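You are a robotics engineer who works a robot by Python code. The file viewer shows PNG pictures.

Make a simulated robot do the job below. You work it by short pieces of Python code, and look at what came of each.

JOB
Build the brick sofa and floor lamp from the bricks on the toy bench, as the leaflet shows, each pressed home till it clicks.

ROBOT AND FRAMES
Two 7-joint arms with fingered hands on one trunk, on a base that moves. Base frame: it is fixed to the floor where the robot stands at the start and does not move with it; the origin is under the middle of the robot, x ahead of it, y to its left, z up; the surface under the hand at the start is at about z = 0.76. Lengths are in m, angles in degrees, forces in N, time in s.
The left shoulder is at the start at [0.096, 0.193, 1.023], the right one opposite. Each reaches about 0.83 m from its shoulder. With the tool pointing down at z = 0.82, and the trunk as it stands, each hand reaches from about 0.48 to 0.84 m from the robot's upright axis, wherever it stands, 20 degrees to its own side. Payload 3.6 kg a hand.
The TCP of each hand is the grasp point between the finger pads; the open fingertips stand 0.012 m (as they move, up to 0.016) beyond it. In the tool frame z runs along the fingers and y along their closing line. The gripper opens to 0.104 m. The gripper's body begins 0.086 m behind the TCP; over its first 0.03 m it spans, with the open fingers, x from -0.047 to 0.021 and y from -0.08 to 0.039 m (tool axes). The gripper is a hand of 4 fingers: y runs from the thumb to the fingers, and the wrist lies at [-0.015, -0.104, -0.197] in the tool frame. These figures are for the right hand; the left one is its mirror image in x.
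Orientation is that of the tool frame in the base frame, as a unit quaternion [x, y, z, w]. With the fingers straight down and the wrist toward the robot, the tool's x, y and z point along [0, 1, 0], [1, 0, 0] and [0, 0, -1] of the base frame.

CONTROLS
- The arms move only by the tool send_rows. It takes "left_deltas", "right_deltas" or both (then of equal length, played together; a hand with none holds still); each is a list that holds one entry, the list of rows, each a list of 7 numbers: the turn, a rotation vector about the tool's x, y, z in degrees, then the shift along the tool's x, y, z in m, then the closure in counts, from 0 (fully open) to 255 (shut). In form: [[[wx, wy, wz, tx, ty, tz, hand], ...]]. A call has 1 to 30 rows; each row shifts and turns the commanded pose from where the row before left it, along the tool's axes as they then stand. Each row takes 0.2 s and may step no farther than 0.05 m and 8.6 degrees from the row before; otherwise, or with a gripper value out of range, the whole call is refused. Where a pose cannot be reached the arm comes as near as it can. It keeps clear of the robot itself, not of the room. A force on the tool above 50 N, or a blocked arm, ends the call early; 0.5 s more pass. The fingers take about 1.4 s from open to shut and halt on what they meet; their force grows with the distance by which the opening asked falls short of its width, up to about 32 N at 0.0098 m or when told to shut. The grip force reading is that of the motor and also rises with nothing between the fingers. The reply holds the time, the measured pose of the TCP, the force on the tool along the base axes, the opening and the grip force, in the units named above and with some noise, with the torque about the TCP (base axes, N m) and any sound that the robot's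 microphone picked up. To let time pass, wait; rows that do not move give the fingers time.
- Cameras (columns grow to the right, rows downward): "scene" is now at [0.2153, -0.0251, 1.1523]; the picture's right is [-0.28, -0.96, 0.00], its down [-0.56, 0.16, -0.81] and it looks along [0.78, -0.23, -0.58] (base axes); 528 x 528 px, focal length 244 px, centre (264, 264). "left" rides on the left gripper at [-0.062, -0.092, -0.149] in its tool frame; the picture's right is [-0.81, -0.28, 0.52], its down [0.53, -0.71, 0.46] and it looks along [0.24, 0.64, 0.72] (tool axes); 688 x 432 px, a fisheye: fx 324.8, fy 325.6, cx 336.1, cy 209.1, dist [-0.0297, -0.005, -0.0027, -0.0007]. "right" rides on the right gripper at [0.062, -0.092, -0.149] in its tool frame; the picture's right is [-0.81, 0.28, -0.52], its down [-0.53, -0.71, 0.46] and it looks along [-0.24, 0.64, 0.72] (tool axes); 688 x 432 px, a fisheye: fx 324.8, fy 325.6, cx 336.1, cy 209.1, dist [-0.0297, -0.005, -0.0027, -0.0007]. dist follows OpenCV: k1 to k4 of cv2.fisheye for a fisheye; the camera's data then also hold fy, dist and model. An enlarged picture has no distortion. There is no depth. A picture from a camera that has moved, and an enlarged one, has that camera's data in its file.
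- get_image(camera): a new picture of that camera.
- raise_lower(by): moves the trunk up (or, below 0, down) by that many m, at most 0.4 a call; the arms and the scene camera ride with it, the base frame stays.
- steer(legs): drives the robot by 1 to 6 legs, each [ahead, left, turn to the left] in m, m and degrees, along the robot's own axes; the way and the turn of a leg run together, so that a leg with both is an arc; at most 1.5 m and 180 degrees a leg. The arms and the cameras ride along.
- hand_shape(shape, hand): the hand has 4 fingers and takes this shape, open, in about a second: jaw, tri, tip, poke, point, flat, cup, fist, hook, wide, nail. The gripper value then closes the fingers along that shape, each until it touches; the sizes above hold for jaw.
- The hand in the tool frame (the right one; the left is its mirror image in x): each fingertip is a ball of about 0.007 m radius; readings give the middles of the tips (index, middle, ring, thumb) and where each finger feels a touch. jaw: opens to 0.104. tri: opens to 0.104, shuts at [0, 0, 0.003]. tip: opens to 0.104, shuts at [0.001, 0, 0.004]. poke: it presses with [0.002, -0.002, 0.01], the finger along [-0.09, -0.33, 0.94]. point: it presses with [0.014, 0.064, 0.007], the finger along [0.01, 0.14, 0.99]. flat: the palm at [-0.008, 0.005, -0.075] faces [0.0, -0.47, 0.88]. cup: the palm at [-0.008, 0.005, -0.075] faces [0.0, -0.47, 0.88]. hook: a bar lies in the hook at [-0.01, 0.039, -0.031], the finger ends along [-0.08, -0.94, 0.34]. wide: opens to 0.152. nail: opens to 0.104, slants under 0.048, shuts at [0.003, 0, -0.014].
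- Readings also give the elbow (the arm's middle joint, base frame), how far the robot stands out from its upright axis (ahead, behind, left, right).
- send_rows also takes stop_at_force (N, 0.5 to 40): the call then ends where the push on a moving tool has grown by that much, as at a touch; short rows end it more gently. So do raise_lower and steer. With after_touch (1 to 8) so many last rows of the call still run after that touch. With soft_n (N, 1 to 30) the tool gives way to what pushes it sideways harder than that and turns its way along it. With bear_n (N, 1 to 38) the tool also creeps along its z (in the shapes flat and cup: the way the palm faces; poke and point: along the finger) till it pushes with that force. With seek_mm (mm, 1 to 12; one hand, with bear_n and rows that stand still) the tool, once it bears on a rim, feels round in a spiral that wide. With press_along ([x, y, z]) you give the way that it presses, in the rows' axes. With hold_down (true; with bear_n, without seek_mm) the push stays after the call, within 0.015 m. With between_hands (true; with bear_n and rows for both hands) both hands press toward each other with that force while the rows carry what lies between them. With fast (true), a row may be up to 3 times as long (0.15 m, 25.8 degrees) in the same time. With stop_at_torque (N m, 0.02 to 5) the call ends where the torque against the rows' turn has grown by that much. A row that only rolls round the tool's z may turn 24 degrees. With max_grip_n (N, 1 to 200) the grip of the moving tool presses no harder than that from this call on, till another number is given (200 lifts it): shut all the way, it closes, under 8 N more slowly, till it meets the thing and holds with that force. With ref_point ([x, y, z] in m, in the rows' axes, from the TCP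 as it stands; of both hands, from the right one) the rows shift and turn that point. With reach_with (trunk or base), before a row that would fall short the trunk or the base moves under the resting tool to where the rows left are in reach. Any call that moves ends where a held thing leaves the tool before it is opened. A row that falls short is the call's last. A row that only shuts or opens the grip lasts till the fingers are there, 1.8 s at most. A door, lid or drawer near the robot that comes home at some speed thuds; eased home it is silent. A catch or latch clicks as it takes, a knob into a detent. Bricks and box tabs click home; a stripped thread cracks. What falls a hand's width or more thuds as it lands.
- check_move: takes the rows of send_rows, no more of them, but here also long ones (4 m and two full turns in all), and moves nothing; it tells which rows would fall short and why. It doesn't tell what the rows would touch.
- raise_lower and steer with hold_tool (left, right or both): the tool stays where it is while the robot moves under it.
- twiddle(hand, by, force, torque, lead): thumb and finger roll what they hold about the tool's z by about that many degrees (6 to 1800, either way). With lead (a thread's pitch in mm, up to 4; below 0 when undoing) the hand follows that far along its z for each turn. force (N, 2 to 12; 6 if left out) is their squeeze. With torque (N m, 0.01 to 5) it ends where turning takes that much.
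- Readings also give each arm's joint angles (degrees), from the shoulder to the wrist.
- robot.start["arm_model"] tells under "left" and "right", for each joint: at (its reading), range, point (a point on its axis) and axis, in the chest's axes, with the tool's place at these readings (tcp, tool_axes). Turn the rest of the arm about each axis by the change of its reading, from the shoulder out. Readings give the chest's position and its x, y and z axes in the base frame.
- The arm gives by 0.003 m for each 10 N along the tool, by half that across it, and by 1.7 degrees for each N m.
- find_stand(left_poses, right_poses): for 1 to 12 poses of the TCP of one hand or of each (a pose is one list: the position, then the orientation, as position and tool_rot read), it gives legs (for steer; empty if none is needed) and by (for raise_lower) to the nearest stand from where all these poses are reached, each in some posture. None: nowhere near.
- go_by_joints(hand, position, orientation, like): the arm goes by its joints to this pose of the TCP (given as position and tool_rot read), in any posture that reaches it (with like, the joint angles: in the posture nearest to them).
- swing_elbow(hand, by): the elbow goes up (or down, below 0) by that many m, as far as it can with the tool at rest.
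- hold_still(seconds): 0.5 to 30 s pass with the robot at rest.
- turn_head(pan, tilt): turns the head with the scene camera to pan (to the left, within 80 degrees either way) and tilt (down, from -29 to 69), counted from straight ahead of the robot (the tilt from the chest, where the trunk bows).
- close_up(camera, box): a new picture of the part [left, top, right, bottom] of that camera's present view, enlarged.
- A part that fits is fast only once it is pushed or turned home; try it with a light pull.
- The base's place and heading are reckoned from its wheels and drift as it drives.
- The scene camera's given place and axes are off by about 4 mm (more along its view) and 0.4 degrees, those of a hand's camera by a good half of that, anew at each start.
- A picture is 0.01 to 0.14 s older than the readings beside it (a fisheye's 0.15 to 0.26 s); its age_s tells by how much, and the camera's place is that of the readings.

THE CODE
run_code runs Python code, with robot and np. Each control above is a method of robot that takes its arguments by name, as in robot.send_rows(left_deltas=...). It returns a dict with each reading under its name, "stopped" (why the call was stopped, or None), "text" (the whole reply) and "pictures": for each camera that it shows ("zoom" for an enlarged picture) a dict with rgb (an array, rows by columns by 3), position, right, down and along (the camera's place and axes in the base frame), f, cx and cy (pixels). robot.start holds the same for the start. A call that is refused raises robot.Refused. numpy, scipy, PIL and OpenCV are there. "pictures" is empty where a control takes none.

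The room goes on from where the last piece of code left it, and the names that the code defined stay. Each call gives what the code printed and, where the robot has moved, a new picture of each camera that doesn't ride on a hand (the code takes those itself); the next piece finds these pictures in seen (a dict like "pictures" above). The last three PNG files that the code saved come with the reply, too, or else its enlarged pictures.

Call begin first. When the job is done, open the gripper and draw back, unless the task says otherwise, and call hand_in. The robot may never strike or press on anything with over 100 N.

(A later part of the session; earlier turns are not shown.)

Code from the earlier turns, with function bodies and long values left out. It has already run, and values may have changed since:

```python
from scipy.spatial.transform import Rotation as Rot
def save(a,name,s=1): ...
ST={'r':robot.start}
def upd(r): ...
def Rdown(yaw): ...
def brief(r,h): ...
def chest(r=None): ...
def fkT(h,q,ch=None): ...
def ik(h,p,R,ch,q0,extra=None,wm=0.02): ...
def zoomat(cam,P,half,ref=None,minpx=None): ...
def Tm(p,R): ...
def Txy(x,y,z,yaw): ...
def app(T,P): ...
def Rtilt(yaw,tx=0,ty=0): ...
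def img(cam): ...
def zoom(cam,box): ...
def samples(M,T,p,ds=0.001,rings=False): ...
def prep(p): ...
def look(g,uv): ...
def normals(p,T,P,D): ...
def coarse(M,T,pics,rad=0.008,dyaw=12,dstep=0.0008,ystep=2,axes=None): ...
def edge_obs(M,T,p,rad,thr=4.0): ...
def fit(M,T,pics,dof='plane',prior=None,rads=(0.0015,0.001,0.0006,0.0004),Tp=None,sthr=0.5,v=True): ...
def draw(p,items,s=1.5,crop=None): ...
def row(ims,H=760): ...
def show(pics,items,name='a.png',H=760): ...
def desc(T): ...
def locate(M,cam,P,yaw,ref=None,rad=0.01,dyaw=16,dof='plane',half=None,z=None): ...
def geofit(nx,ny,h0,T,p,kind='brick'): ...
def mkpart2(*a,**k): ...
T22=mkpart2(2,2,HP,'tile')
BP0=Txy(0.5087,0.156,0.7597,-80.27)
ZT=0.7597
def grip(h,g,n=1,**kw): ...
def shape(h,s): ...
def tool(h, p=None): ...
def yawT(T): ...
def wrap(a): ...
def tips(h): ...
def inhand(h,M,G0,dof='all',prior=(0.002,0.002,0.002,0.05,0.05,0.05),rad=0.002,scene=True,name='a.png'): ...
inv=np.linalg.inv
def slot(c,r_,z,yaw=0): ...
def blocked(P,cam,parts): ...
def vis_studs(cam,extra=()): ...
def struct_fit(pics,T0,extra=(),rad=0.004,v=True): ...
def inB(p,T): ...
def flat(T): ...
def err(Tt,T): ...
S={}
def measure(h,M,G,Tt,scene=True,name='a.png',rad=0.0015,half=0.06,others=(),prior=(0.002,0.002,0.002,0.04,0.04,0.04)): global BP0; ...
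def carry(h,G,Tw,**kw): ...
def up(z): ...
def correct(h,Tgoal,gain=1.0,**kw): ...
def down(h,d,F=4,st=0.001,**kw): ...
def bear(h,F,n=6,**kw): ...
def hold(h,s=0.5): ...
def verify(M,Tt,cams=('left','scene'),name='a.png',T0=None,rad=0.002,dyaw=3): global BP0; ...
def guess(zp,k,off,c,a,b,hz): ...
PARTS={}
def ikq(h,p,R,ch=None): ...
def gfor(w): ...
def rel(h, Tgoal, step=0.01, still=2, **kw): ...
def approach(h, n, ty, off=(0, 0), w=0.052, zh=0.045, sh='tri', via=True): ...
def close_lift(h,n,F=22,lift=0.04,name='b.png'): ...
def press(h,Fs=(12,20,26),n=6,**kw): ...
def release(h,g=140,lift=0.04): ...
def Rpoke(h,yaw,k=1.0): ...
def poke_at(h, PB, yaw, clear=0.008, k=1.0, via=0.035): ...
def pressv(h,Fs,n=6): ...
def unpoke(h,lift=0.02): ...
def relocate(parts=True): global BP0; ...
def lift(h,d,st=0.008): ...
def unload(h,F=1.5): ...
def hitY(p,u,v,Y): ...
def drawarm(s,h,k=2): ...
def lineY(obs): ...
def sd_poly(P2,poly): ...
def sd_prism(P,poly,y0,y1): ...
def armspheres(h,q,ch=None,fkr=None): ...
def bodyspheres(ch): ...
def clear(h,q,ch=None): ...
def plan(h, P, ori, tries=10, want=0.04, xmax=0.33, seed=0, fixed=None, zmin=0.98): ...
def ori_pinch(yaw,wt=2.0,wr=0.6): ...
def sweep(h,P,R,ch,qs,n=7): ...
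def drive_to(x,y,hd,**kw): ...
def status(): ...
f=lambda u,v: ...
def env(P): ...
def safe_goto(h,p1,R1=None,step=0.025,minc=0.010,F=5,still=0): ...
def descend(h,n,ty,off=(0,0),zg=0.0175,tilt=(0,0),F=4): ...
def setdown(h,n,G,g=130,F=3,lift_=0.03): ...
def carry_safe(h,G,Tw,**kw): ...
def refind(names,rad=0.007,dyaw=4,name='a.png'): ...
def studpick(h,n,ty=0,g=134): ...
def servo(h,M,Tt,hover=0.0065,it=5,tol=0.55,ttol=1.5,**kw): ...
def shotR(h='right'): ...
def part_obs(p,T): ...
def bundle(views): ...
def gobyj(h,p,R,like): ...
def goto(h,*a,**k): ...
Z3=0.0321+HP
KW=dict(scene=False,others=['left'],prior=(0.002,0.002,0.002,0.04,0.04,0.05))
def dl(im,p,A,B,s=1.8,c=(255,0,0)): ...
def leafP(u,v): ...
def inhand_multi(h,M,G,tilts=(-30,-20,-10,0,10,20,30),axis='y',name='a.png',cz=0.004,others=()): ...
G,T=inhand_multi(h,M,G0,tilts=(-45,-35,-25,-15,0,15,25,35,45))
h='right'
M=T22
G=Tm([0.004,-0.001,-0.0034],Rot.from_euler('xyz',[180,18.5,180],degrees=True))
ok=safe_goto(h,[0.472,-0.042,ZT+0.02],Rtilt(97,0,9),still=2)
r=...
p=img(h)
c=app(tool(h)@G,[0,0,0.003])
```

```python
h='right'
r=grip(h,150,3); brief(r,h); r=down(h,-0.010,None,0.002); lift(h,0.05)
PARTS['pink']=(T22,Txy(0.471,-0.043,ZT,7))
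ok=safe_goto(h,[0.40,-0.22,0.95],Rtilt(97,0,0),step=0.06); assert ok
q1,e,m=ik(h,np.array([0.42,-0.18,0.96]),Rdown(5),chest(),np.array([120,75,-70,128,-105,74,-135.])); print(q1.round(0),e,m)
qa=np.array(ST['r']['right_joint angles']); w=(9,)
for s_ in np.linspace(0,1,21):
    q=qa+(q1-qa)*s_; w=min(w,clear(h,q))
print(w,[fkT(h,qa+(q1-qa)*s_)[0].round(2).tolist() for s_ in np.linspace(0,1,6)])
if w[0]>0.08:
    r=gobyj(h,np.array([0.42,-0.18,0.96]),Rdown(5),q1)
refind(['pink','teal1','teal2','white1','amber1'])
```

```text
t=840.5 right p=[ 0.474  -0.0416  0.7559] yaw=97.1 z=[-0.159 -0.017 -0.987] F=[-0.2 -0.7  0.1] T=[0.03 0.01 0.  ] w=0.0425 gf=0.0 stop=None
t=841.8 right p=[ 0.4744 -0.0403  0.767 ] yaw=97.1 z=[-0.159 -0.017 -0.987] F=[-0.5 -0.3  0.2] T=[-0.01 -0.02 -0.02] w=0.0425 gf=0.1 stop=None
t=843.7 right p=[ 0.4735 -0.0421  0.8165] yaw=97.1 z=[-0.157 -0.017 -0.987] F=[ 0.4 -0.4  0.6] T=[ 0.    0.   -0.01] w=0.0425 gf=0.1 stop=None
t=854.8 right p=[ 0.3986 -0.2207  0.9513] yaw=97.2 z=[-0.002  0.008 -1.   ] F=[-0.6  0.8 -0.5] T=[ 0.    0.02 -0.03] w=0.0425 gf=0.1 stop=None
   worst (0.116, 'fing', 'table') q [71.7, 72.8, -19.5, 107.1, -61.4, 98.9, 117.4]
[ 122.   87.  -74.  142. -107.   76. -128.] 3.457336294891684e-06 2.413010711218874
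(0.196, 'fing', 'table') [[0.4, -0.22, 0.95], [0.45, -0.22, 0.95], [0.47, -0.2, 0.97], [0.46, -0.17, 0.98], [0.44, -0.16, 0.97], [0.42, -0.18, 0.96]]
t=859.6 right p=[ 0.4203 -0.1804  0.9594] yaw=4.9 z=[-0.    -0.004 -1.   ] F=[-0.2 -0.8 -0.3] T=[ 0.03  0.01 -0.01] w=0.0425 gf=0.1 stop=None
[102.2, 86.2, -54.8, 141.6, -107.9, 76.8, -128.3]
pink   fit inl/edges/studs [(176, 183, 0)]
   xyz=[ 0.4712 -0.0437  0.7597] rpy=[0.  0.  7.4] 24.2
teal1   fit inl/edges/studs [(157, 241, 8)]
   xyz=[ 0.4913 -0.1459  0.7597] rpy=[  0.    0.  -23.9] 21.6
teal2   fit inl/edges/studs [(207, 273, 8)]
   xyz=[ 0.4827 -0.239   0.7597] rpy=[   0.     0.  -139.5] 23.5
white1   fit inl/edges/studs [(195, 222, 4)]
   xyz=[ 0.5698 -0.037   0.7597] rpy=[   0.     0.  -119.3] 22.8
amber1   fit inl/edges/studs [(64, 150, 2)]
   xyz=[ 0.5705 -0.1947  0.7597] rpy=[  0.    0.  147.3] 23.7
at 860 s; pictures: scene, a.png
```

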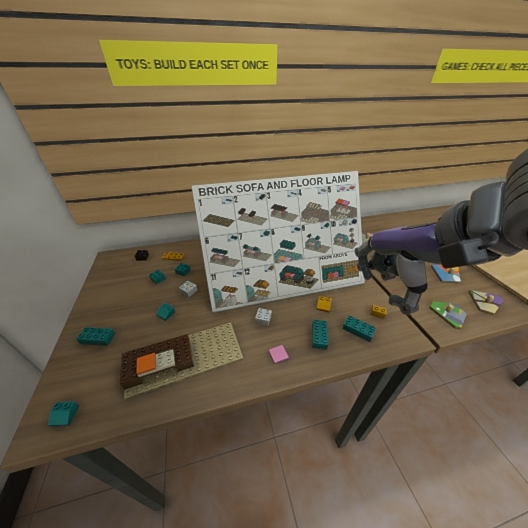

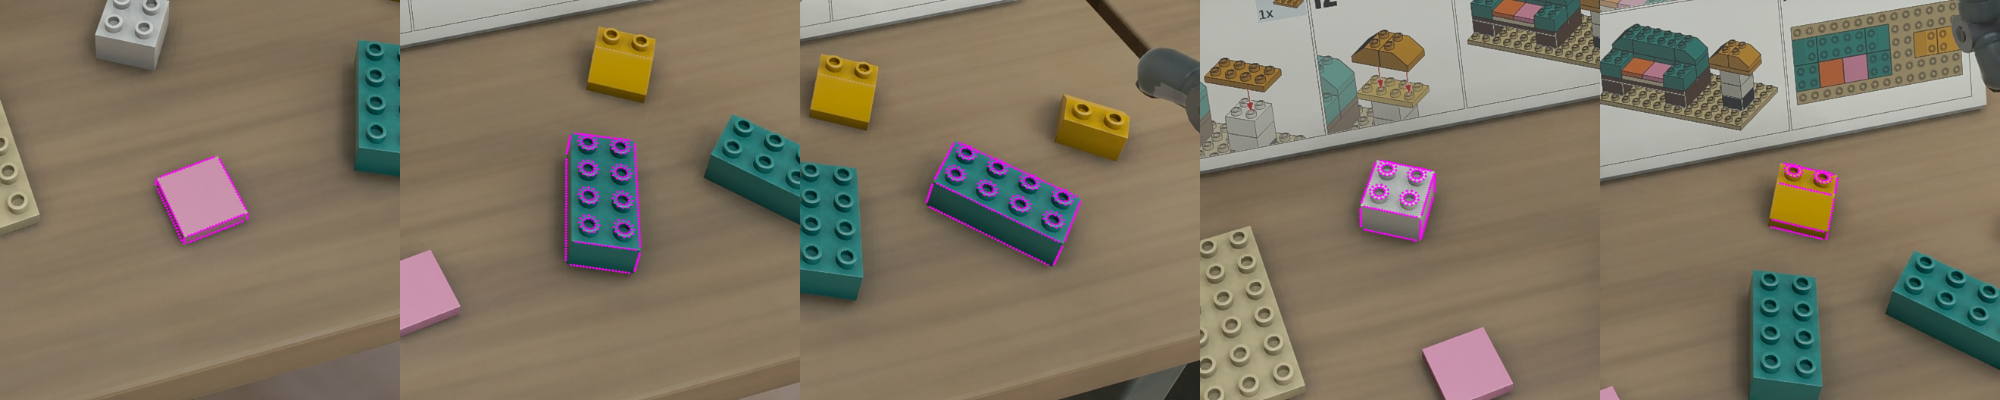

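```python
import linecache
ks=sorted([k for k in linecache.cache if k.startswith('code')],key=lambda k:int(k[4:]))
print(ks[-30:])
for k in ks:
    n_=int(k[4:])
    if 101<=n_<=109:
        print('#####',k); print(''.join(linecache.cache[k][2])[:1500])
```

```text
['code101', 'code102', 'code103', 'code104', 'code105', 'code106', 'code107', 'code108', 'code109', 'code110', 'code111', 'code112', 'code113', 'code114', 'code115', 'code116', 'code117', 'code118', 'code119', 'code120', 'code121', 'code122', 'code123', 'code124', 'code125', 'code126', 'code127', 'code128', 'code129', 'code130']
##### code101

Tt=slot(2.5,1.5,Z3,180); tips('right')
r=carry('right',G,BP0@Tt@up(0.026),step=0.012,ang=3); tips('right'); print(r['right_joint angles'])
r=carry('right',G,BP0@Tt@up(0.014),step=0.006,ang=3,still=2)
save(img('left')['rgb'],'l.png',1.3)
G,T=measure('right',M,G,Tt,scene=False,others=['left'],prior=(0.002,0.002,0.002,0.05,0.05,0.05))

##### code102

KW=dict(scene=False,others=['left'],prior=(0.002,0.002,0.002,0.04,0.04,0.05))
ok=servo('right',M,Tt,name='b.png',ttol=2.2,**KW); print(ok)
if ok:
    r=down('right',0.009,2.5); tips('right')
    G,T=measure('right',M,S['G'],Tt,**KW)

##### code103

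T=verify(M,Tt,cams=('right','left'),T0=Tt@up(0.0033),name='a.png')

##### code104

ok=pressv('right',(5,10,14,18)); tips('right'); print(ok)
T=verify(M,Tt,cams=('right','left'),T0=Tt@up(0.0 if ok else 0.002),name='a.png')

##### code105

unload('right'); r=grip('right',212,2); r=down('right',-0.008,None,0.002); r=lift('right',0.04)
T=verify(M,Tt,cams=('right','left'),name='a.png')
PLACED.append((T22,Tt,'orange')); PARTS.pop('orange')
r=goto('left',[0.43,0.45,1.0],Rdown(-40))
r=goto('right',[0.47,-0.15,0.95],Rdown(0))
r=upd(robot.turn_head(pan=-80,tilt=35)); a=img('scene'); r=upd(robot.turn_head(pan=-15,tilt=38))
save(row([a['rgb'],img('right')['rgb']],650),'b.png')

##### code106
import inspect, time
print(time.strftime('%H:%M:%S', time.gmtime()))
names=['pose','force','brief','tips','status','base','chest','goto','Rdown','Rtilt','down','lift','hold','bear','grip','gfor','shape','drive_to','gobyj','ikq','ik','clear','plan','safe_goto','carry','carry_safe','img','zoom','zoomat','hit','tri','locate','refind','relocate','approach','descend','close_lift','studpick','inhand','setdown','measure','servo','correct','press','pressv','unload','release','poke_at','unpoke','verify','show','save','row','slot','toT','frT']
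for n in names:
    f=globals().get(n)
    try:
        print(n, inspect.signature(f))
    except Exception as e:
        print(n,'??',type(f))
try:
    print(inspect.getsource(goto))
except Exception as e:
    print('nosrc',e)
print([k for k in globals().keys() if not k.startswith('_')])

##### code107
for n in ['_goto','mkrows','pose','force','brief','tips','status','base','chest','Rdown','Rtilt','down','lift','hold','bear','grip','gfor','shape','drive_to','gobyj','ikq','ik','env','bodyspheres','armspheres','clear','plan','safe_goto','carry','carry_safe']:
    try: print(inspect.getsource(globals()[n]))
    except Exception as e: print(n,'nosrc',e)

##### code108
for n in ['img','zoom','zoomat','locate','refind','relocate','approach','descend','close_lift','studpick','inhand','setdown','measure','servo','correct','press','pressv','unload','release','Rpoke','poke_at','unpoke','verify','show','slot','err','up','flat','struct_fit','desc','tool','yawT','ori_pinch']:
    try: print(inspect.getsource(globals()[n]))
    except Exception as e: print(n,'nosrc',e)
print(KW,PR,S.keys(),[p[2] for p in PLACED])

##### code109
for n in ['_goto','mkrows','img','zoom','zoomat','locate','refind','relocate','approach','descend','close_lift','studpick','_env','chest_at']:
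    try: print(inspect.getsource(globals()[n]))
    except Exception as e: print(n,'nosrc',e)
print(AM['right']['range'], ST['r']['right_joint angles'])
at 860 s; pictures: none, as the robot has not moved
```

```python
h='right'; M=T22
r=goto('left',[0.53,0.39,0.86],Rtilt(-95,-10,0))
shape(h,'tri'); r=goto(h,[0.47,-0.08,0.88],Rdown(7),g=gfor(0.046))
T,z_=approach(h,'pink',0,w=0.046,zh=0.030); print(ST['r']['right_joint angles']); tips(h)
r=descend(h,'pink',0,zg=0.016)
r=down(h,0.009,2); tips(h)
G,T=inhand(h,M,inv(tool(h))@T,dof='z',prior=None)
```

```text
t=861.6 left p=[0.5285 0.3916 0.8619] yaw=-95.2 z=[-0.017 -0.175 -0.984] F=[-0.4 -0.1 -0.1] T=[-0.03 -0.    0.01] w=0.0494 gf=0.0 stop=None
t=864.0 right p=[ 0.469  -0.0789  0.8809] yaw=7.0 z=[ 0.004  0.003 -1.   ] F=[-0.4  0.2 -0.5] T=[ 0.01  0.   -0.01] w=0.0476 gf=0.1 stop=None
t=866.4 right p=[ 0.4717 -0.0447  0.7915] yaw=7.4 z=[-0.006  0.006 -1.   ] F=[-0.5 -0.1  0.4] T=[-0.01 -0.03 -0.01] w=0.0466 gf=0.1 stop=None
  fit inl/edges/studs [(146, 183, 0)]
   xyz=[ 0.4735 -0.0429  0.7597] rpy=[0.  0.  7.4] 22.5
[85.2, 52.7, -72.3, 130.1, -148.5, 78.7, -112.2]
   tips [[9.1, 31.2, 3.7], [-9.1, 30.8, 4.2], [-24.9, -7.9, -55.2], [-0.1, -30.8, 3.2]] touch None
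t=867.7 right p=[ 0.4721 -0.0434  0.7767] yaw=7.6 z=[-0.    -0.004 -1.   ] F=[-0.3  1.4  0.3] T=[-0.   -0.01 -0.01] w=0.0466 gf=0.1 stop=None
t=869.6 right p=[ 0.4721 -0.0424  0.771 ] yaw=7.6 z=[ 0.002 -0.005 -1.   ] F=[-0.1  1.5  0.7] T=[-0.03  0.01 -0.02] w=0.0469 gf=0.1 stop=stopped in row 7 (right hand): the force on the tool changed by as much as was asked; the commanded pose now lies on the row's line, as far along as the tool got
   > stopped in row 7 (right hand): the force on the tool changed by as much as was asked; the commanded pose now lies on the row's line, as far along as the tool got
   tips [[9.2, 29.9, 2.8], [-9.1, 30.8, 4.2], [-24.9, -7.9, -55.2], [1.1, -30.4, 3.2]] touch [None, [-0.0134, 0.0289, 0.0123], None, None]
  fit inl/edges/studs [(152, 183, 0)]
   world xyz=[ 0.4723 -0.0423  0.7573] rpy=[0.1 0.  7.6] in hand xyz=[-0.0005  0.0003  0.0134] rpy=[-179.7   -0.    89.8]
at 870 s; pictures: scene, a.png
```

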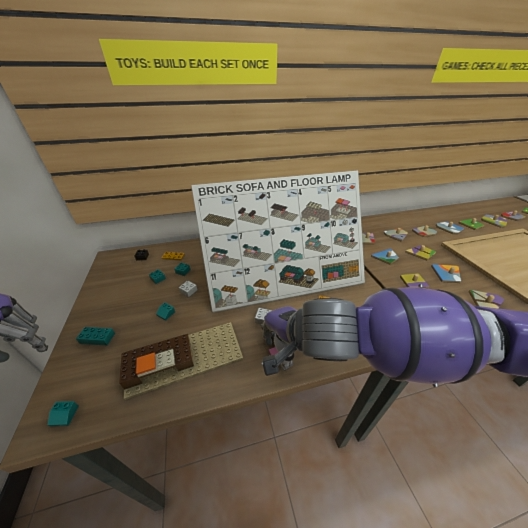

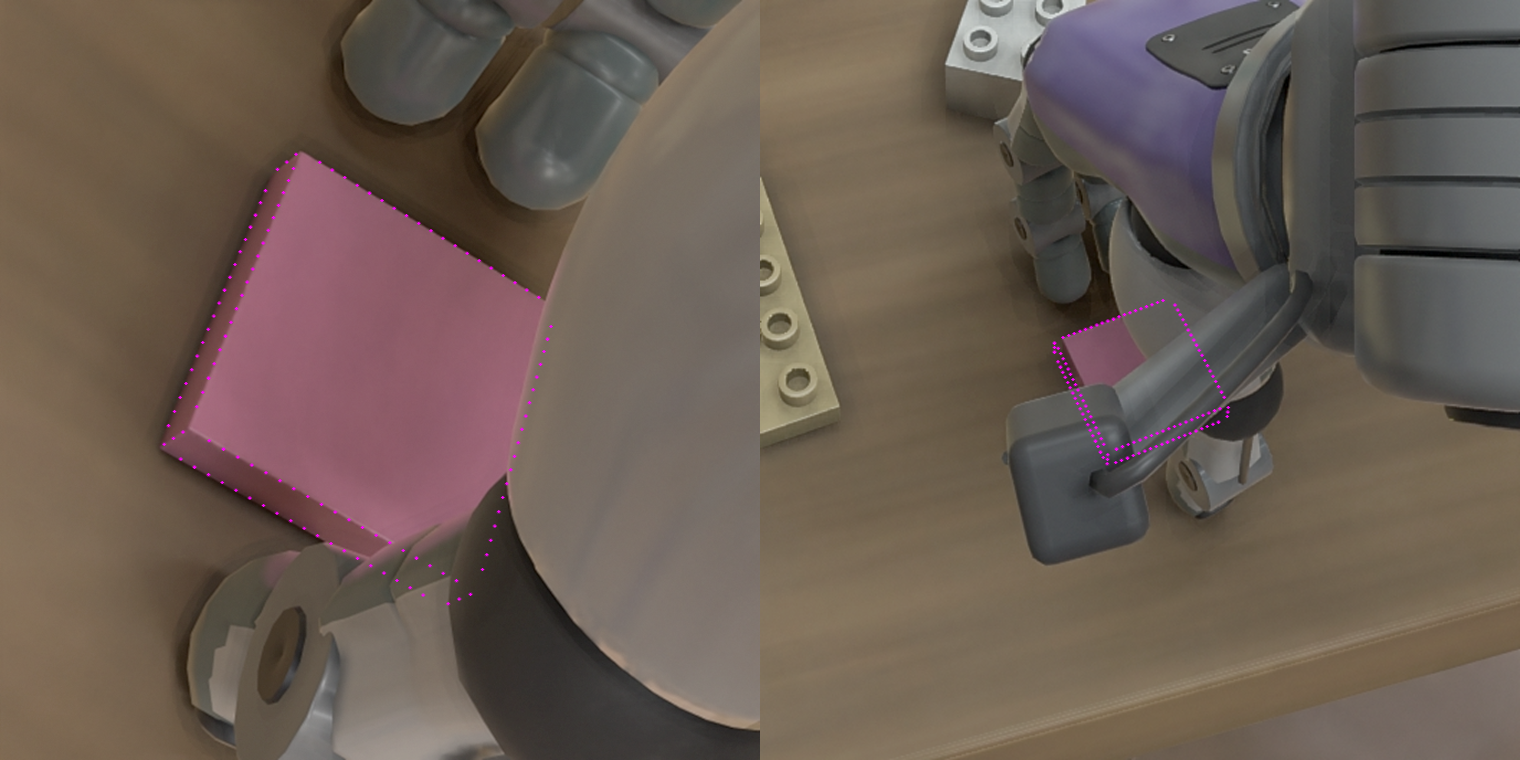

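```python
h='right'
r=bear(h,4,4); tips(h)
r=grip(h,230,3,max_grip_n=6); brief(r,h); tips(h)
G,T=inhand(h,M,G,rad=0.003,prior=(0.003,0.003,0.002,0.05,0.05,0.1),name='b.png',scene=False)
r=down(h,-0.014,None,0.002); tips(h)
G,T=inhand(h,M,G,rad=0.003,prior=(0.003,0.003,0.002,0.1,0.1,0.1),scene=False); S['G']=G
```

```text
t=870.5 right p=[ 0.4724 -0.0419  0.7709] yaw=7.6 z=[ 0.002 -0.005 -1.   ] F=[0.3 0.3 3.7] T=[ 0.01  0.08 -0.02] w=0.0469 gf=0.2 stop=None
   tips [[7.5, 30.1, 3.5], [-8.6, 29.5, 4.2], [-24.9, -7.9, -55.2], [0.9, -31.3, 3.6]] touch [None, [-0.0116, 0.0298, 0.0123], None, [0.0035, -0.0358, 0.0117]]
t=871.6 right p=[ 0.4719 -0.042   0.7711] yaw=7.6 z=[ 0.001 -0.007 -1.   ] F=[ 0.7 -0.   2.6] T=[ 0.    0.02 -0.02] w=0.0277 gf=4.9 stop=None
   tips [[8.5, 20.1, 4.0], [-8.4, 19.0, 4.0], [-24.7, -7.2, -57.8], [0.2, -22.7, 3.1]] touch [[0.009, 0.0153, 0.0063], [-0.008, 0.014, 0.0056], None, [-0.0001, -0.017, 0.0058]]
  fit inl/edges/studs [(103, 183, 0)]
   world xyz=[ 0.4774 -0.044   0.7488] rpy=[ 0.8 -3.5  7.5] in hand xyz=[-0.0032  0.0052  0.022 ] rpy=[-179.     3.4   89.9]
t=873.4 right p=[ 0.472  -0.0421  0.7843] yaw=7.6 z=[ 0.001 -0.007 -1.   ] F=[-0.2 -0.1  0.4] T=[ 0.    0.   -0.02] w=0.0238 gf=6.0 stop=None
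   tips [[7.4, 14.8, 2.6], [-8.0, 16.6, 3.0], [-24.5, -4.4, -66.0], [-0.3, -15.5, 1.8]] touch [None, [-0.0051, 0.0134, 0.0104], None, [-0.0044, -0.0174, 0.0098]]
  fit inl/edges/studs [(117, 183, 0)]
   world xyz=[ 0.4718 -0.043   0.768 ] rpy=[-0.3  0.3  6.1] in hand xyz=[ 0.0001 -0.0007  0.0165] rpy=[-180.    -0.2   91.2]
at 873 s; pictures: scene, b.png, a.png
```

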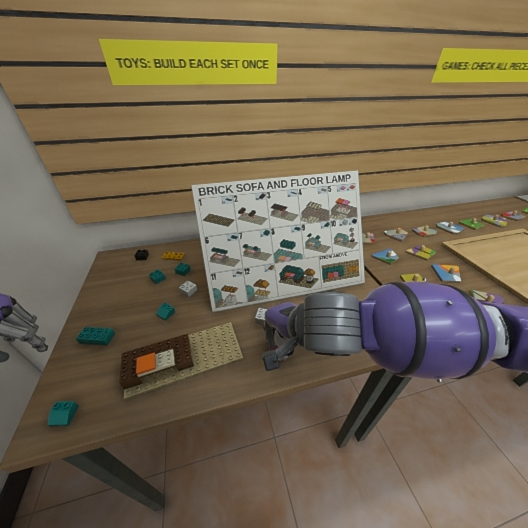

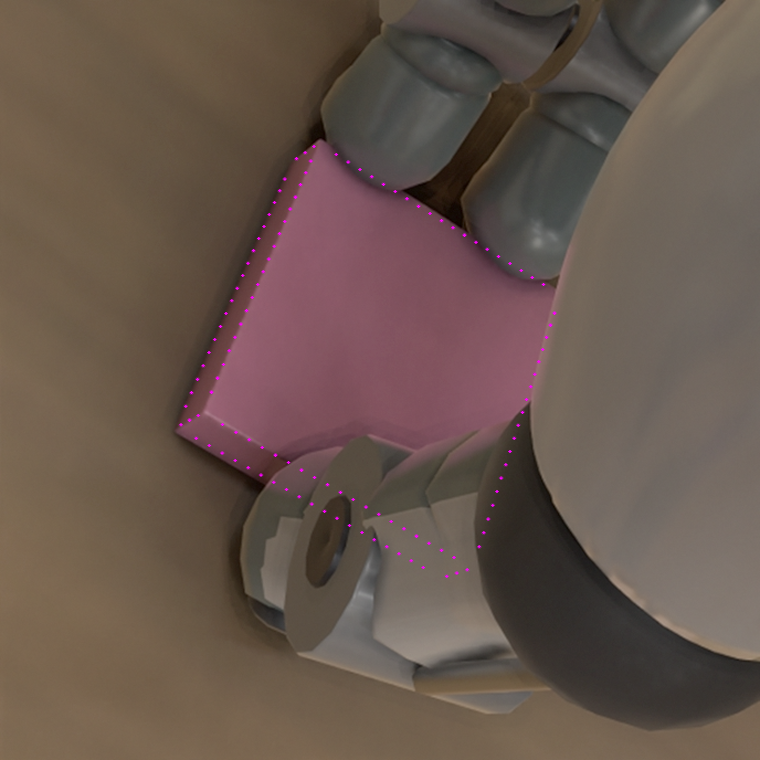

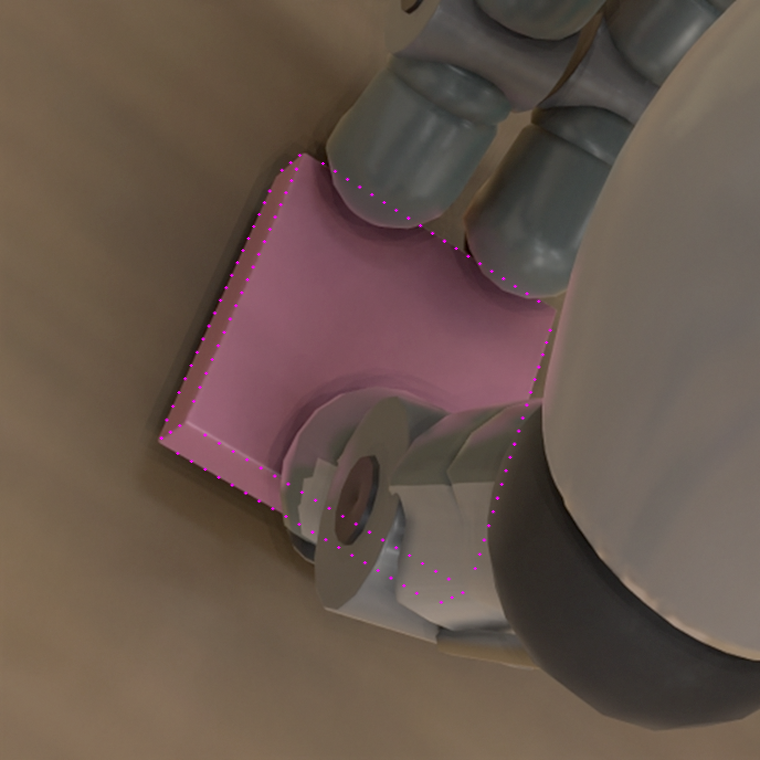

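```python
h='right'; M=T22; Tt=slot(4.5,1.5,Z3,90)
r=hold(h,1.5); tips(h)
r=down(h,-0.05,None,0.005); tips(h); assert not r['stopped']
r=carry(h,G,Txy(0.49,0.06,0.828,6),step=0.015,ang=3); assert not r['stopped']
r=carry(h,G,BP0@Tt@up(0.026),step=0.012,ang=3); tips(h); assert not r['stopped']
r=carry(h,G,BP0@Tt@up(0.015),step=0.006,ang=3,still=2)
G,T=measure(h,M,G,Tt,scene=False,others=['left'],prior=(0.002,0.002,0.002,0.05,0.05,0.05))
```

```text
t=874.9 right p=[ 0.4718 -0.0421  0.784 ] yaw=7.6 z=[-0.    -0.004 -1.   ] F=[-0.1  0.  -0.3] T=[ 0.    0.01 -0.01] w=0.0238 gf=6.5 stop=None
   tips [[7.4, 14.8, 2.6], [-8.0, 16.6, 3.0], [-24.5, -4.4, -66.0], [-0.3, -15.5, 1.8]] touch [None, [-0.0059, 0.014, 0.0097], None, [-0.0049, -0.0164, 0.0106]]
t=877.2 right p=[ 0.4721 -0.0421  0.8349] yaw=7.6 z=[ 0.002 -0.005 -1.   ] F=[-0.8  0.4 -0.4] T=[-0.02 -0.01  0.03] w=0.0238 gf=6.2 stop=None
   tips [[7.4, 14.8, 2.6], [-8.0, 16.6, 3.0], [-24.5, -4.4, -66.0], [-0.3, -15.5, 1.8]] touch [None, [-0.005, 0.0147, 0.0105], None, [-0.0049, -0.0172, 0.01]]
t=879.0 right p=[0.4912 0.0601 0.8443] yaw=7.4 z=[ 0.009 -0.    -1.   ] F=[-0.9 -0.1  0. ] T=[ 0.01 -0.03  0.02] w=0.0238 gf=6.1 stop=None
t=881.4 right p=[0.4965 0.1763 0.84  ] yaw=7.4 z=[ 0.001  0.002 -1.   ] F=[-0.5 -0.2  0.5] T=[-0.01 -0.03  0.03] w=0.0238 gf=6.2 stop=None
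   tips [[7.4, 14.8, 2.6], [-8.0, 16.6, 3.0], [-24.5, -4.4, -66.0], [-0.3, -15.5, 1.8]] touch [None, [-0.0048, 0.0143, 0.0098], None, [-0.0061, -0.0168, 0.011]]
t=882.3 right p=[0.4971 0.1756 0.8298] yaw=7.4 z=[ 0.001  0.002 -1.   ] F=[ 0.2 -0.2 -0.1] T=[ 0.01 -0.04  0.  ] w=0.0238 gf=5.4 stop=None
   struct[right] studs 36/36 med 0.04 xyz=[0.5179 0.1466 0.7603] rpy=[  0.1   0.  -83.7]
   struct[left] studs 56/57 med 0.11 xyz=[0.5174 0.1478 0.7603] rpy=[ -0.    0.1 -83.9]
  fit inl/edges/studs [(117, 183, 0), (90, 151, 0)]
   ERR mm/deg [ 1.44 -1.38 15.25 -0.75 -0.39 -0.22]  in hand xyz=[ 0.0002 -0.0008  0.0161] rpy=[179.6  -0.7  91.2]
at 882 s; pictures: scene, a.png
```

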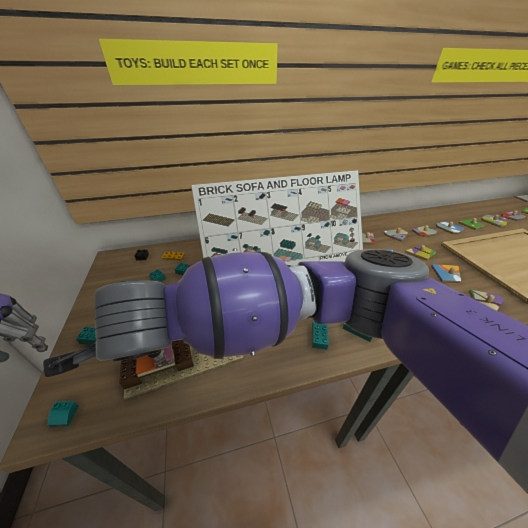

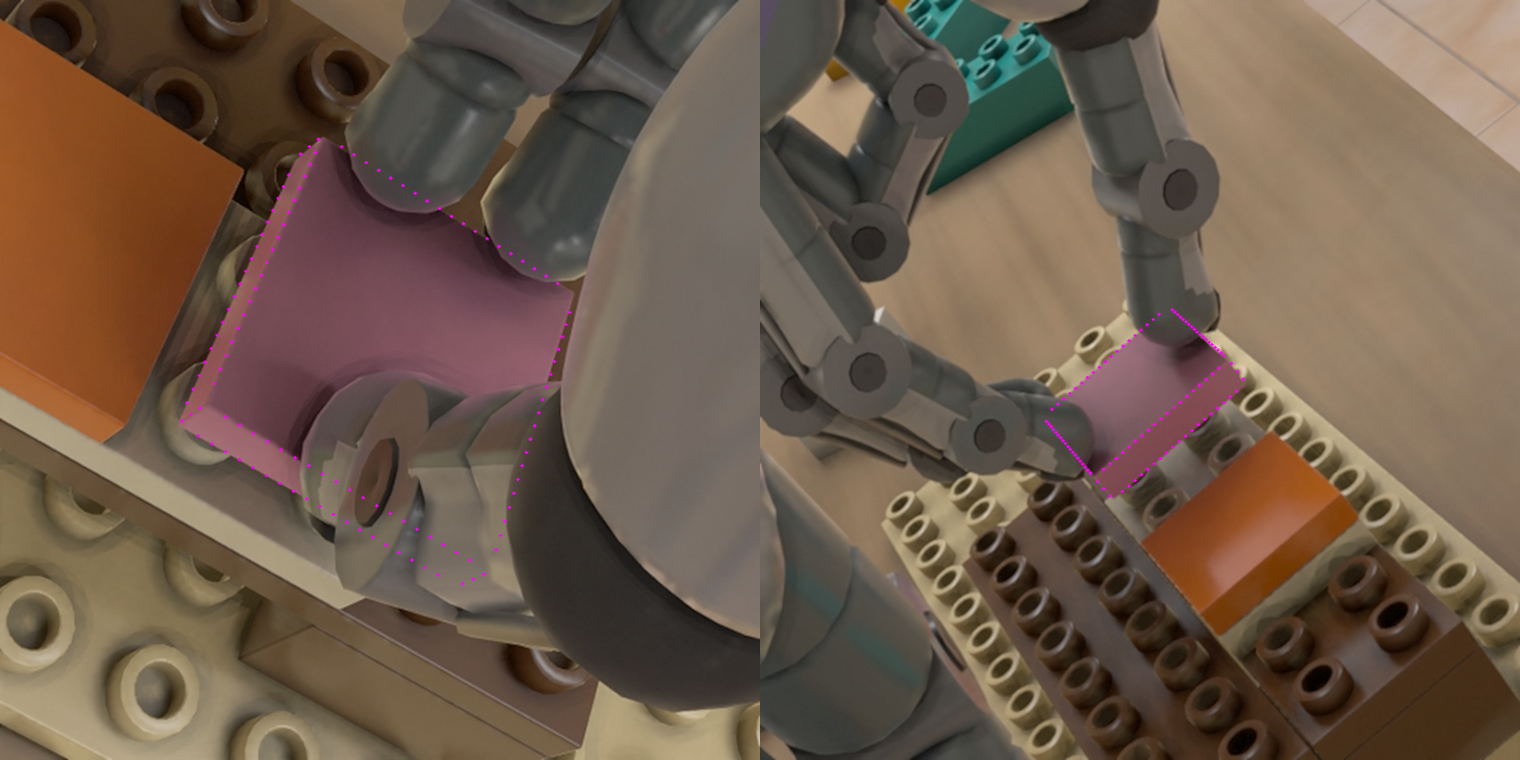

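```python
h='right'
Tb_=Txy(0.0006,0,0,0)@Tt
ok=servo(h,M,Tb_,hover=0.0085,name='b.png',ttol=2.2,tol=0.45,**KW); print(ok, err(Tt,S['T']).round(2))
if ok:
    r=down(h,0.003,2.0,0.001); tips(h)
    G,T=measure(h,M,S['G'],Tt,**KW)
```

```text
struct[right] studs 38/38 med 0.04 xyz=[0.5182 0.1469 0.7592] rpy=[  0.1   0.1 -83.6]
   struct[left] studs 58/59 med 0.11 xyz=[0.5175 0.1475 0.76  ] rpy=[  0.    0.1 -83.9]
  fit inl/edges/studs [(115, 183, 0), (83, 119, 0)]
   ERR mm/deg [-0.34 -0.07  9.08  0.14 -0.27 -0.27]  in hand xyz=[ 0.0002 -0.0008  0.0162] rpy=[179.6  -0.7  91.3]
True [ 0.26 -0.07  9.08  0.14 -0.27 -0.27]
t=884.0 right p=[0.4982 0.1759 0.8213] yaw=7.4 z=[ 0.016  0.005 -1.   ] F=[ 0.2 -0.1  0.4] T=[-0.04 -0.04 -0.05] w=0.0238 gf=6.8 stop=None
   tips [[7.4, 14.8, 2.6], [-8.0, 16.6, 3.0], [-24.5, -4.4, -66.0], [-0.3, -15.5, 1.8]] touch [None, [-0.0043, 0.0136, 0.0102], None, [-0.0053, -0.017, 0.0101]]
   struct[right] studs 38/38 med 0.04 xyz=[0.5176 0.1472 0.7584] rpy=[  0.1   0.1 -83.7]
   struct[left] studs 55/60 med 0.14 xyz=[0.5174 0.1475 0.7601] rpy=[ -0.    0.1 -83.9]
  fit inl/edges/studs [(115, 183, 0), (88, 119, 0)]
   ERR mm/deg [ 0.45 -0.02  7.94  0.11 -0.1  -0.15]  in hand xyz=[ 0.0003 -0.0008  0.016 ] rpy=[179.7  -0.7  91.1]
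at 884 s; pictures: scene, b.png, a.png
```

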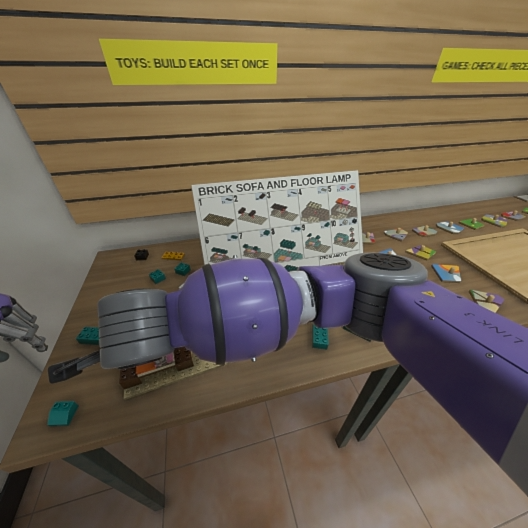

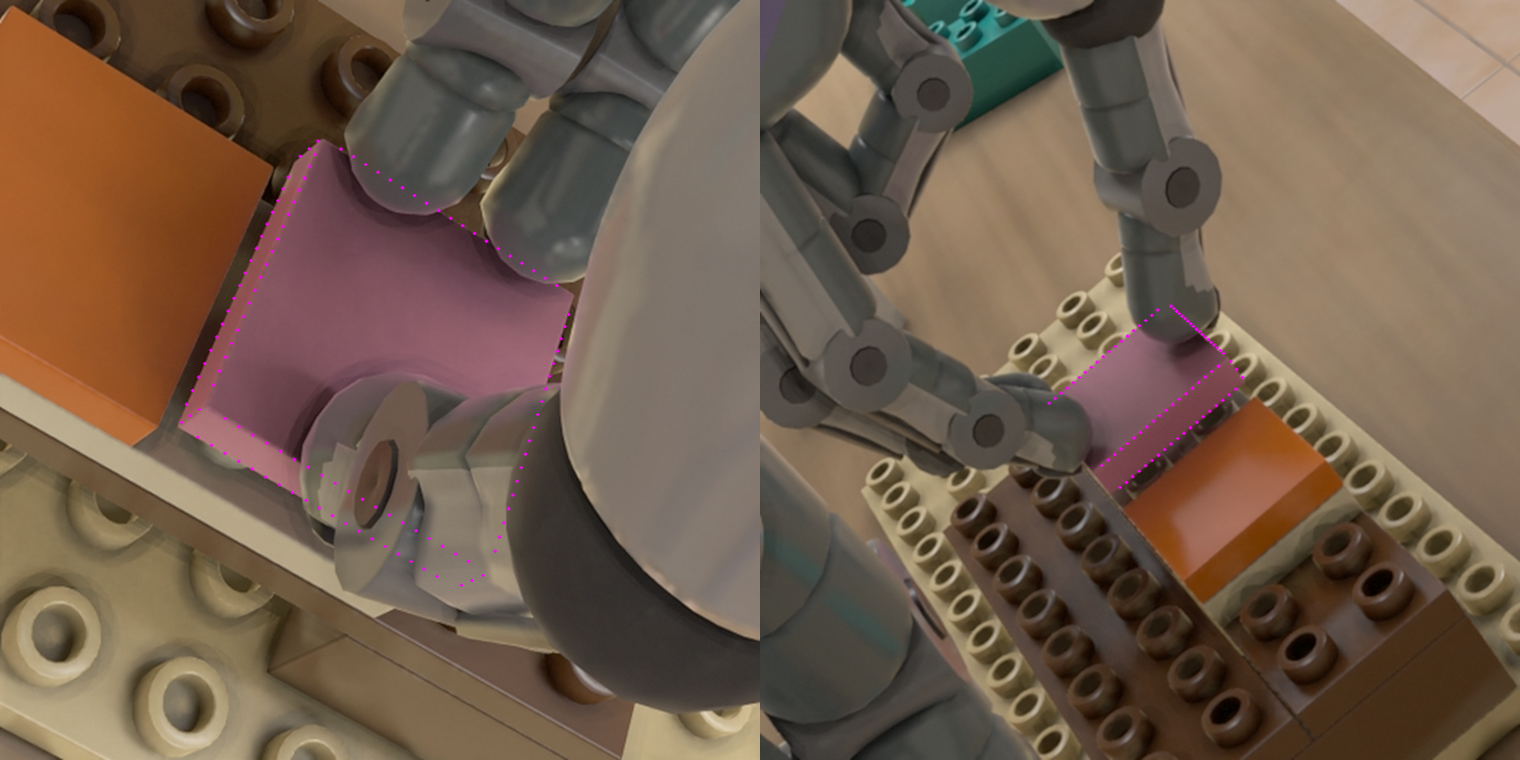

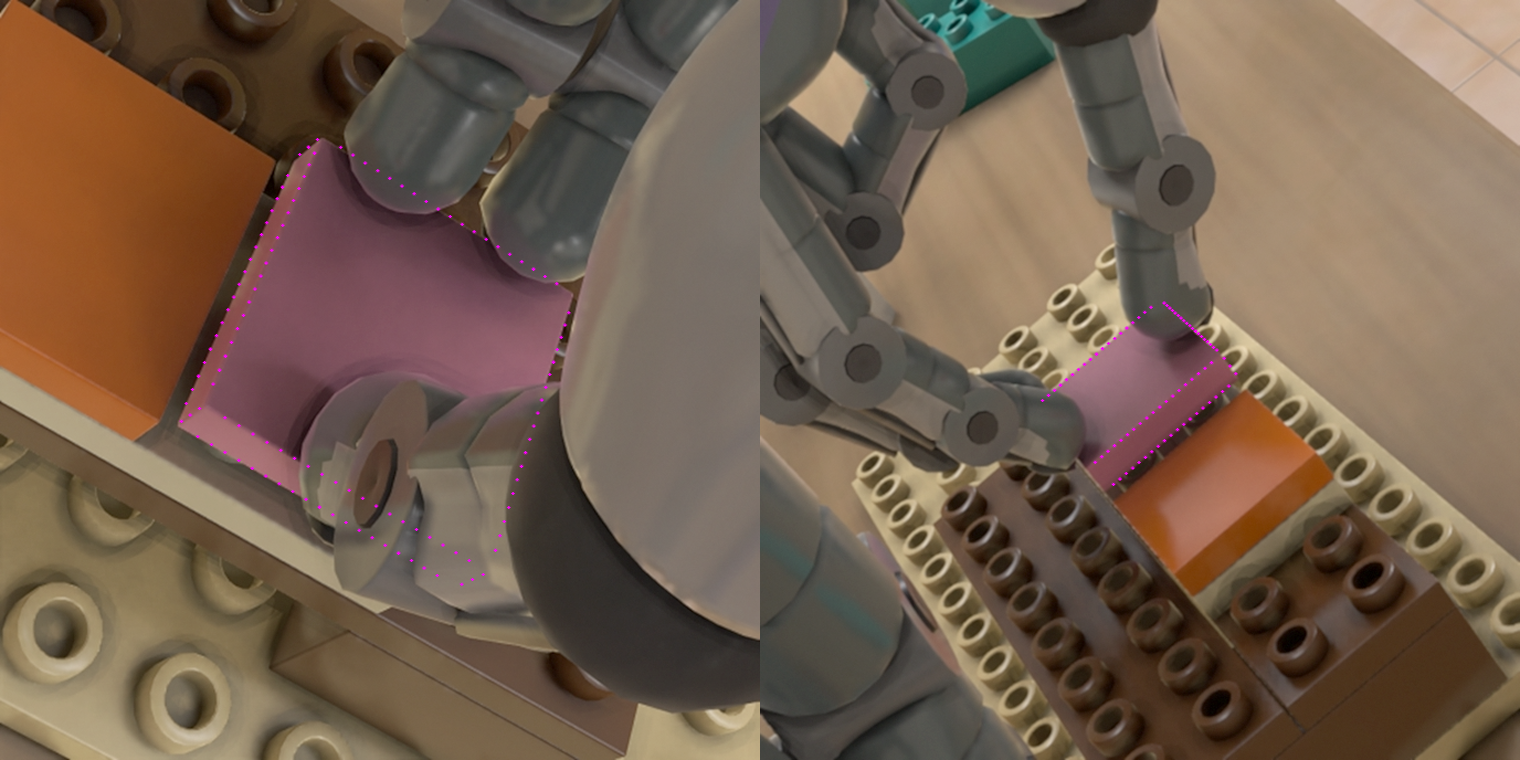

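```python
h='right'
r=down(h,0.004,1.5,0.0007); tips(h); hold(h)
G,T=measure(h,M,S['G'],Tt,**KW)
```

```text
t=885.6 right p=[0.4982 0.1764 0.8185] yaw=7.4 z=[ 0.015  0.006 -1.   ] F=[-0.5 -0.4  0.3] T=[ 0.05  0.01 -0.02] w=0.0238 gf=5.9 stop=stopped in row 6 (right hand): the force on the tool changed by as much as was asked; the commanded pose now lies on the row's line, as far along as the tool got
   > stopped in row 6 (right hand): the force on the tool changed by as much as was asked; the commanded pose now lies on the row's line, as far along as the tool got
   tips [[7.4, 14.8, 2.6], [-8.0, 16.6, 3.0], [-24.5, -4.4, -66.0], [-0.3, -15.5, 1.8]] touch [[0.0091, 0.0138, 0.0102], [-0.0041, 0.0149, 0.0105], None, [-0.0048, -0.0178, 0.01]]
t=886.1 right p=[0.4982 0.1764 0.8185] yaw=7.4 z=[ 0.015  0.008 -1.   ] F=[ 0.3 -0.9 -0.1] T=[ 0.   -0.03  0.01] w=0.0238 gf=6.2 stop=None
   struct[right] studs 38/38 med 0.04 xyz=[0.5173 0.1476 0.7602] rpy=[  0.1   0.1 -83.5]
   struct[left] studs 61/63 med 0.09 xyz=[0.5177 0.1471 0.7597] rpy=[  0.    0.  -83.9]
  fit inl/edges/studs [(117, 183, 0), (74, 119, 0)]
   ERR mm/deg [ 1.06  0.24  4.44 -0.03  1.3   0.39]  in hand xyz=[ 0.0004 -0.001   0.0156] rpy=[-178.9   -0.9   90.6]
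at 886 s; pictures: scene, a.png
```

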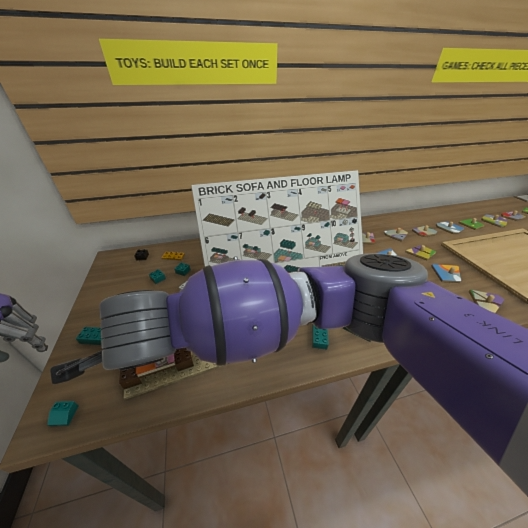

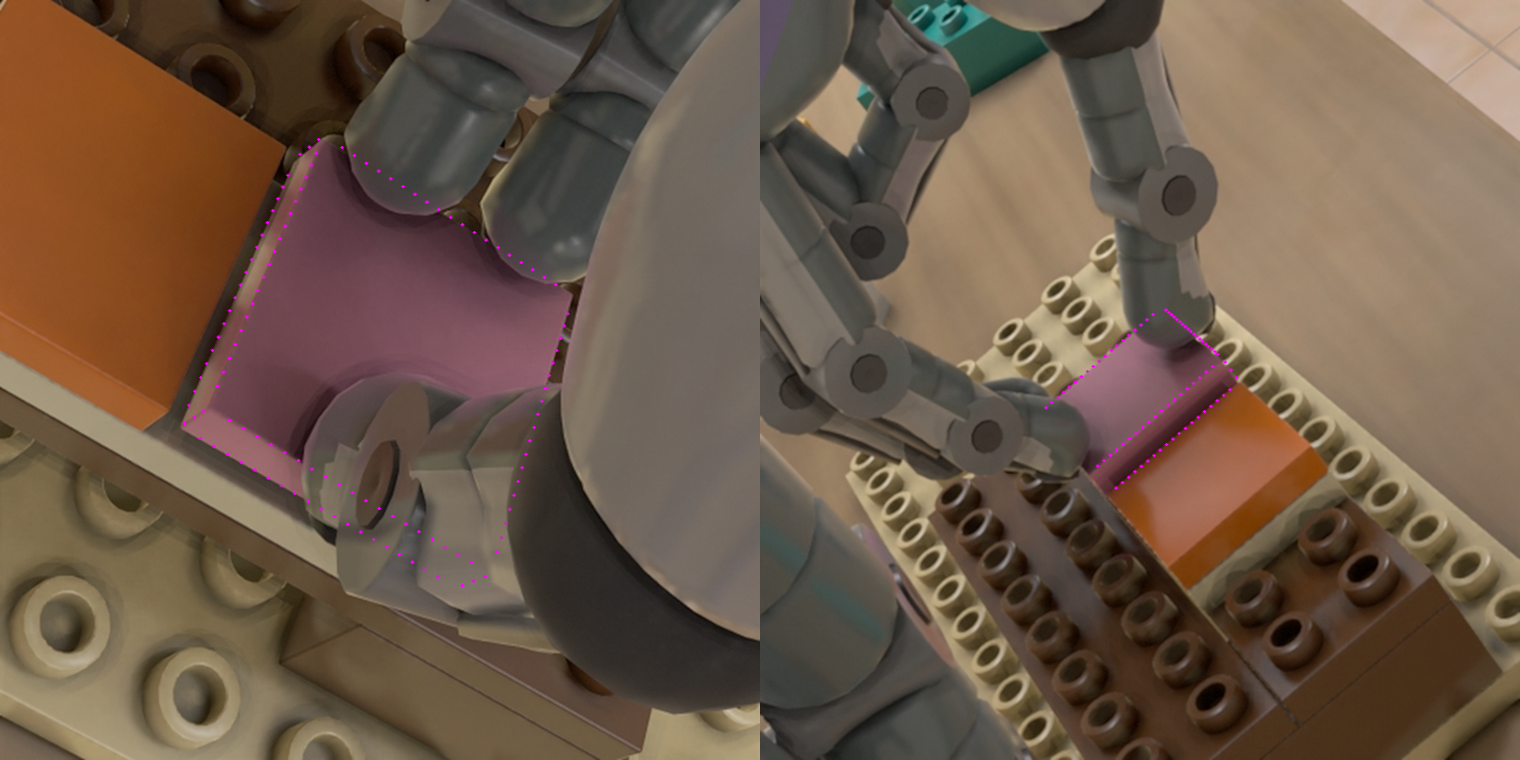

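```python
h='right'
Tg=S['T'].copy(); Tg[:3,3]=(Tt@up(0.0040))[:3,3]
r=correct(h,Tg,1.0); brief(r,h); tips(h)
G,T=measure(h,M,S['G'],Tt,**KW)
```

```text
t=886.8 right p=[0.4982 0.1785 0.8183] yaw=7.4 z=[ 0.016  0.005 -1.   ] F=[-0.9 -0.2  0.7] T=[-0.03  0.01  0.01] w=0.0238 gf=6.2 stop=None
   tips [[7.4, 14.8, 2.6], [-8.0, 16.6, 3.0], [-24.5, -4.4, -66.0], [-0.3, -15.5, 1.8]] touch [None, [-0.0037, 0.0138, 0.0097], None, [-0.0051, -0.0166, 0.0098]]
   struct[right] studs 37/38 med 0.04 xyz=[0.5171 0.1487 0.7597] rpy=[  0.    0.1 -83.6]
   struct[left] studs 61/63 med 0.10 xyz=[0.5177 0.1469 0.7597] rpy=[ -0.    0.  -83.9]
  fit inl/edges/studs [(80, 183, 0), (72, 151, 0)]
   ERR mm/deg [-0.73 -0.28  4.37  0.68 -0.26 -1.23]  in hand xyz=[ 0.0008 -0.001   0.0156] rpy=[179.5  -0.2  92.2]
at 887 s; pictures: scene, a.png
```

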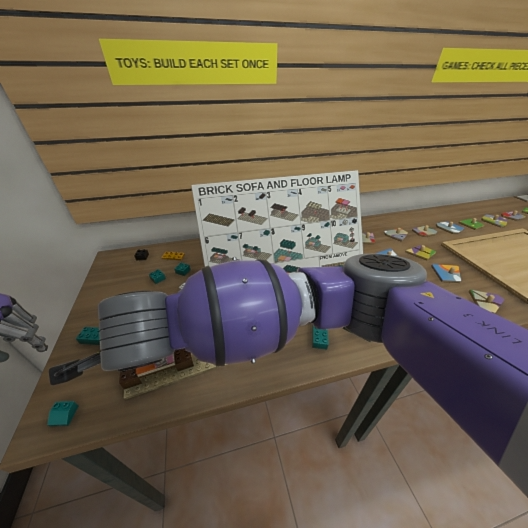

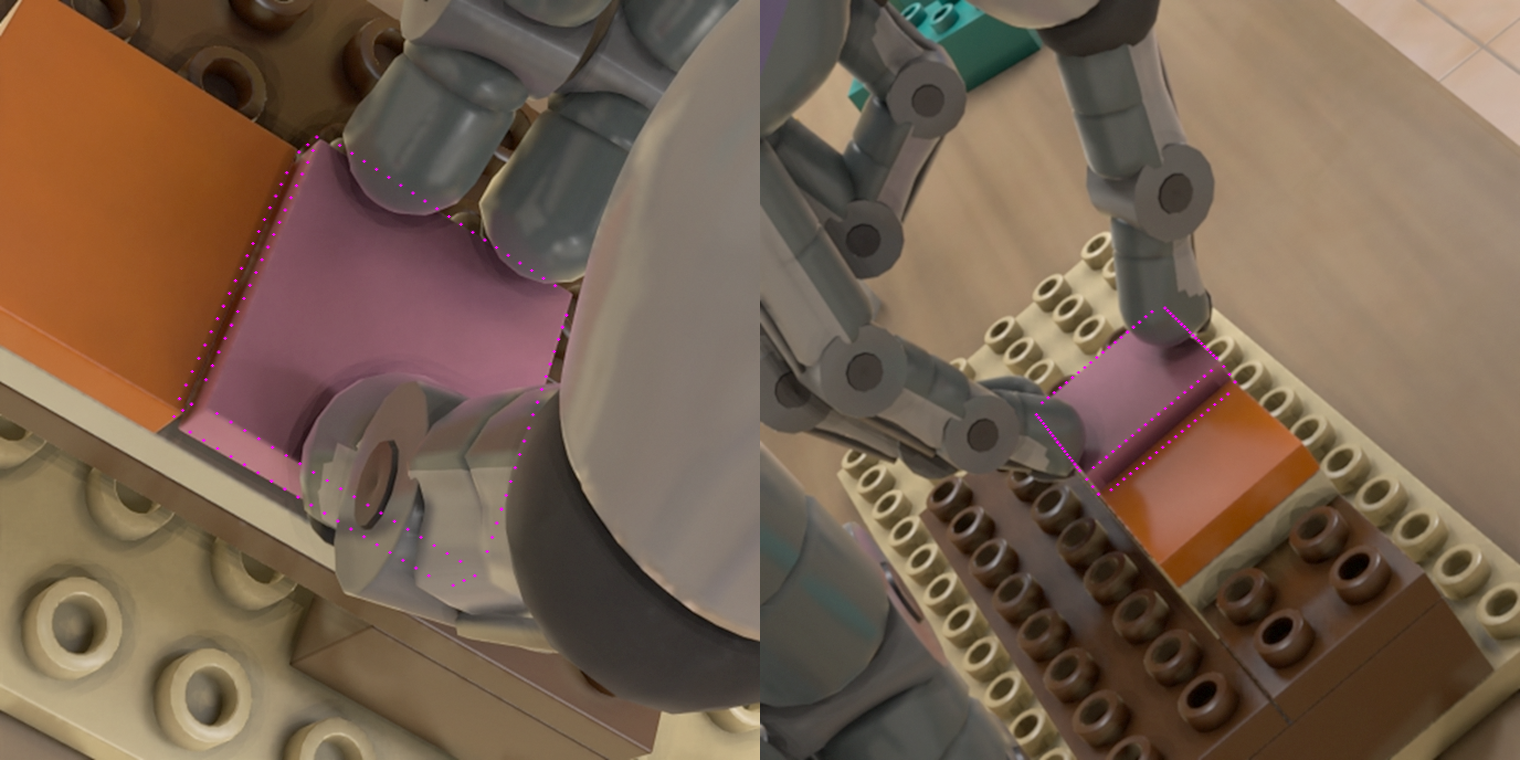

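```python
h='right'
r=down(h,0.004,2.5,0.0007); tips(h); hold(h)
T=verify(M,Tt,cams=('right','left'),T0=Tt@up(0.0035),name=None,rad=0.001,dyaw=2)
save(row([p['rgb'] for p in S['pics']]),'b.png'); show(S['pics'],[(M,T)])
```

```text
t=888.3 right p=[0.4982 0.1758 0.8177] yaw=7.4 z=[ 0.016  0.005 -1.   ] F=[0.1 0.3 0.8] T=[-0.01 -0.   -0.04] w=0.0238 gf=5.2 stop=stopped in row 5 (right hand): the force on the tool changed by as much as was asked; the commanded pose now lies on the row's line, as far along as the tool got
   > stopped in row 5 (right hand): the force on the tool changed by as much as was asked; the commanded pose now lies on the row's line, as far along as the tool got
   tips [[7.4, 14.8, 2.6], [-8.0, 16.6, 3.0], [-24.5, -4.4, -66.0], [-0.3, -15.5, 1.8]] touch [[0.0088, 0.015, 0.0097], [-0.0038, 0.0143, 0.0097], None, [-0.0036, -0.0167, 0.0106]]
t=888.8 right p=[0.4982 0.1758 0.8177] yaw=7.4 z=[ 0.015  0.008 -1.   ] F=[ 0.2 -0.4  0.5] T=[-0.01  0.   -0.02] w=0.0238 gf=6.1 stop=None
   struct[right] studs 39/39 med 0.04 xyz=[0.518  0.1464 0.7603] rpy=[  0.    0.1 -83.5]
   struct[left] studs 60/63 med 0.10 xyz=[0.5176 0.1471 0.7598] rpy=[  0.    0.  -83.9]
  fit inl/edges/studs [(108, 183, 0), (71, 151, 0)]
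   VERIFY [-0.98 -0.2   3.66 -0.03 -0.41 -0.24]
at 889 s; pictures: scene, b.png, a.png
```

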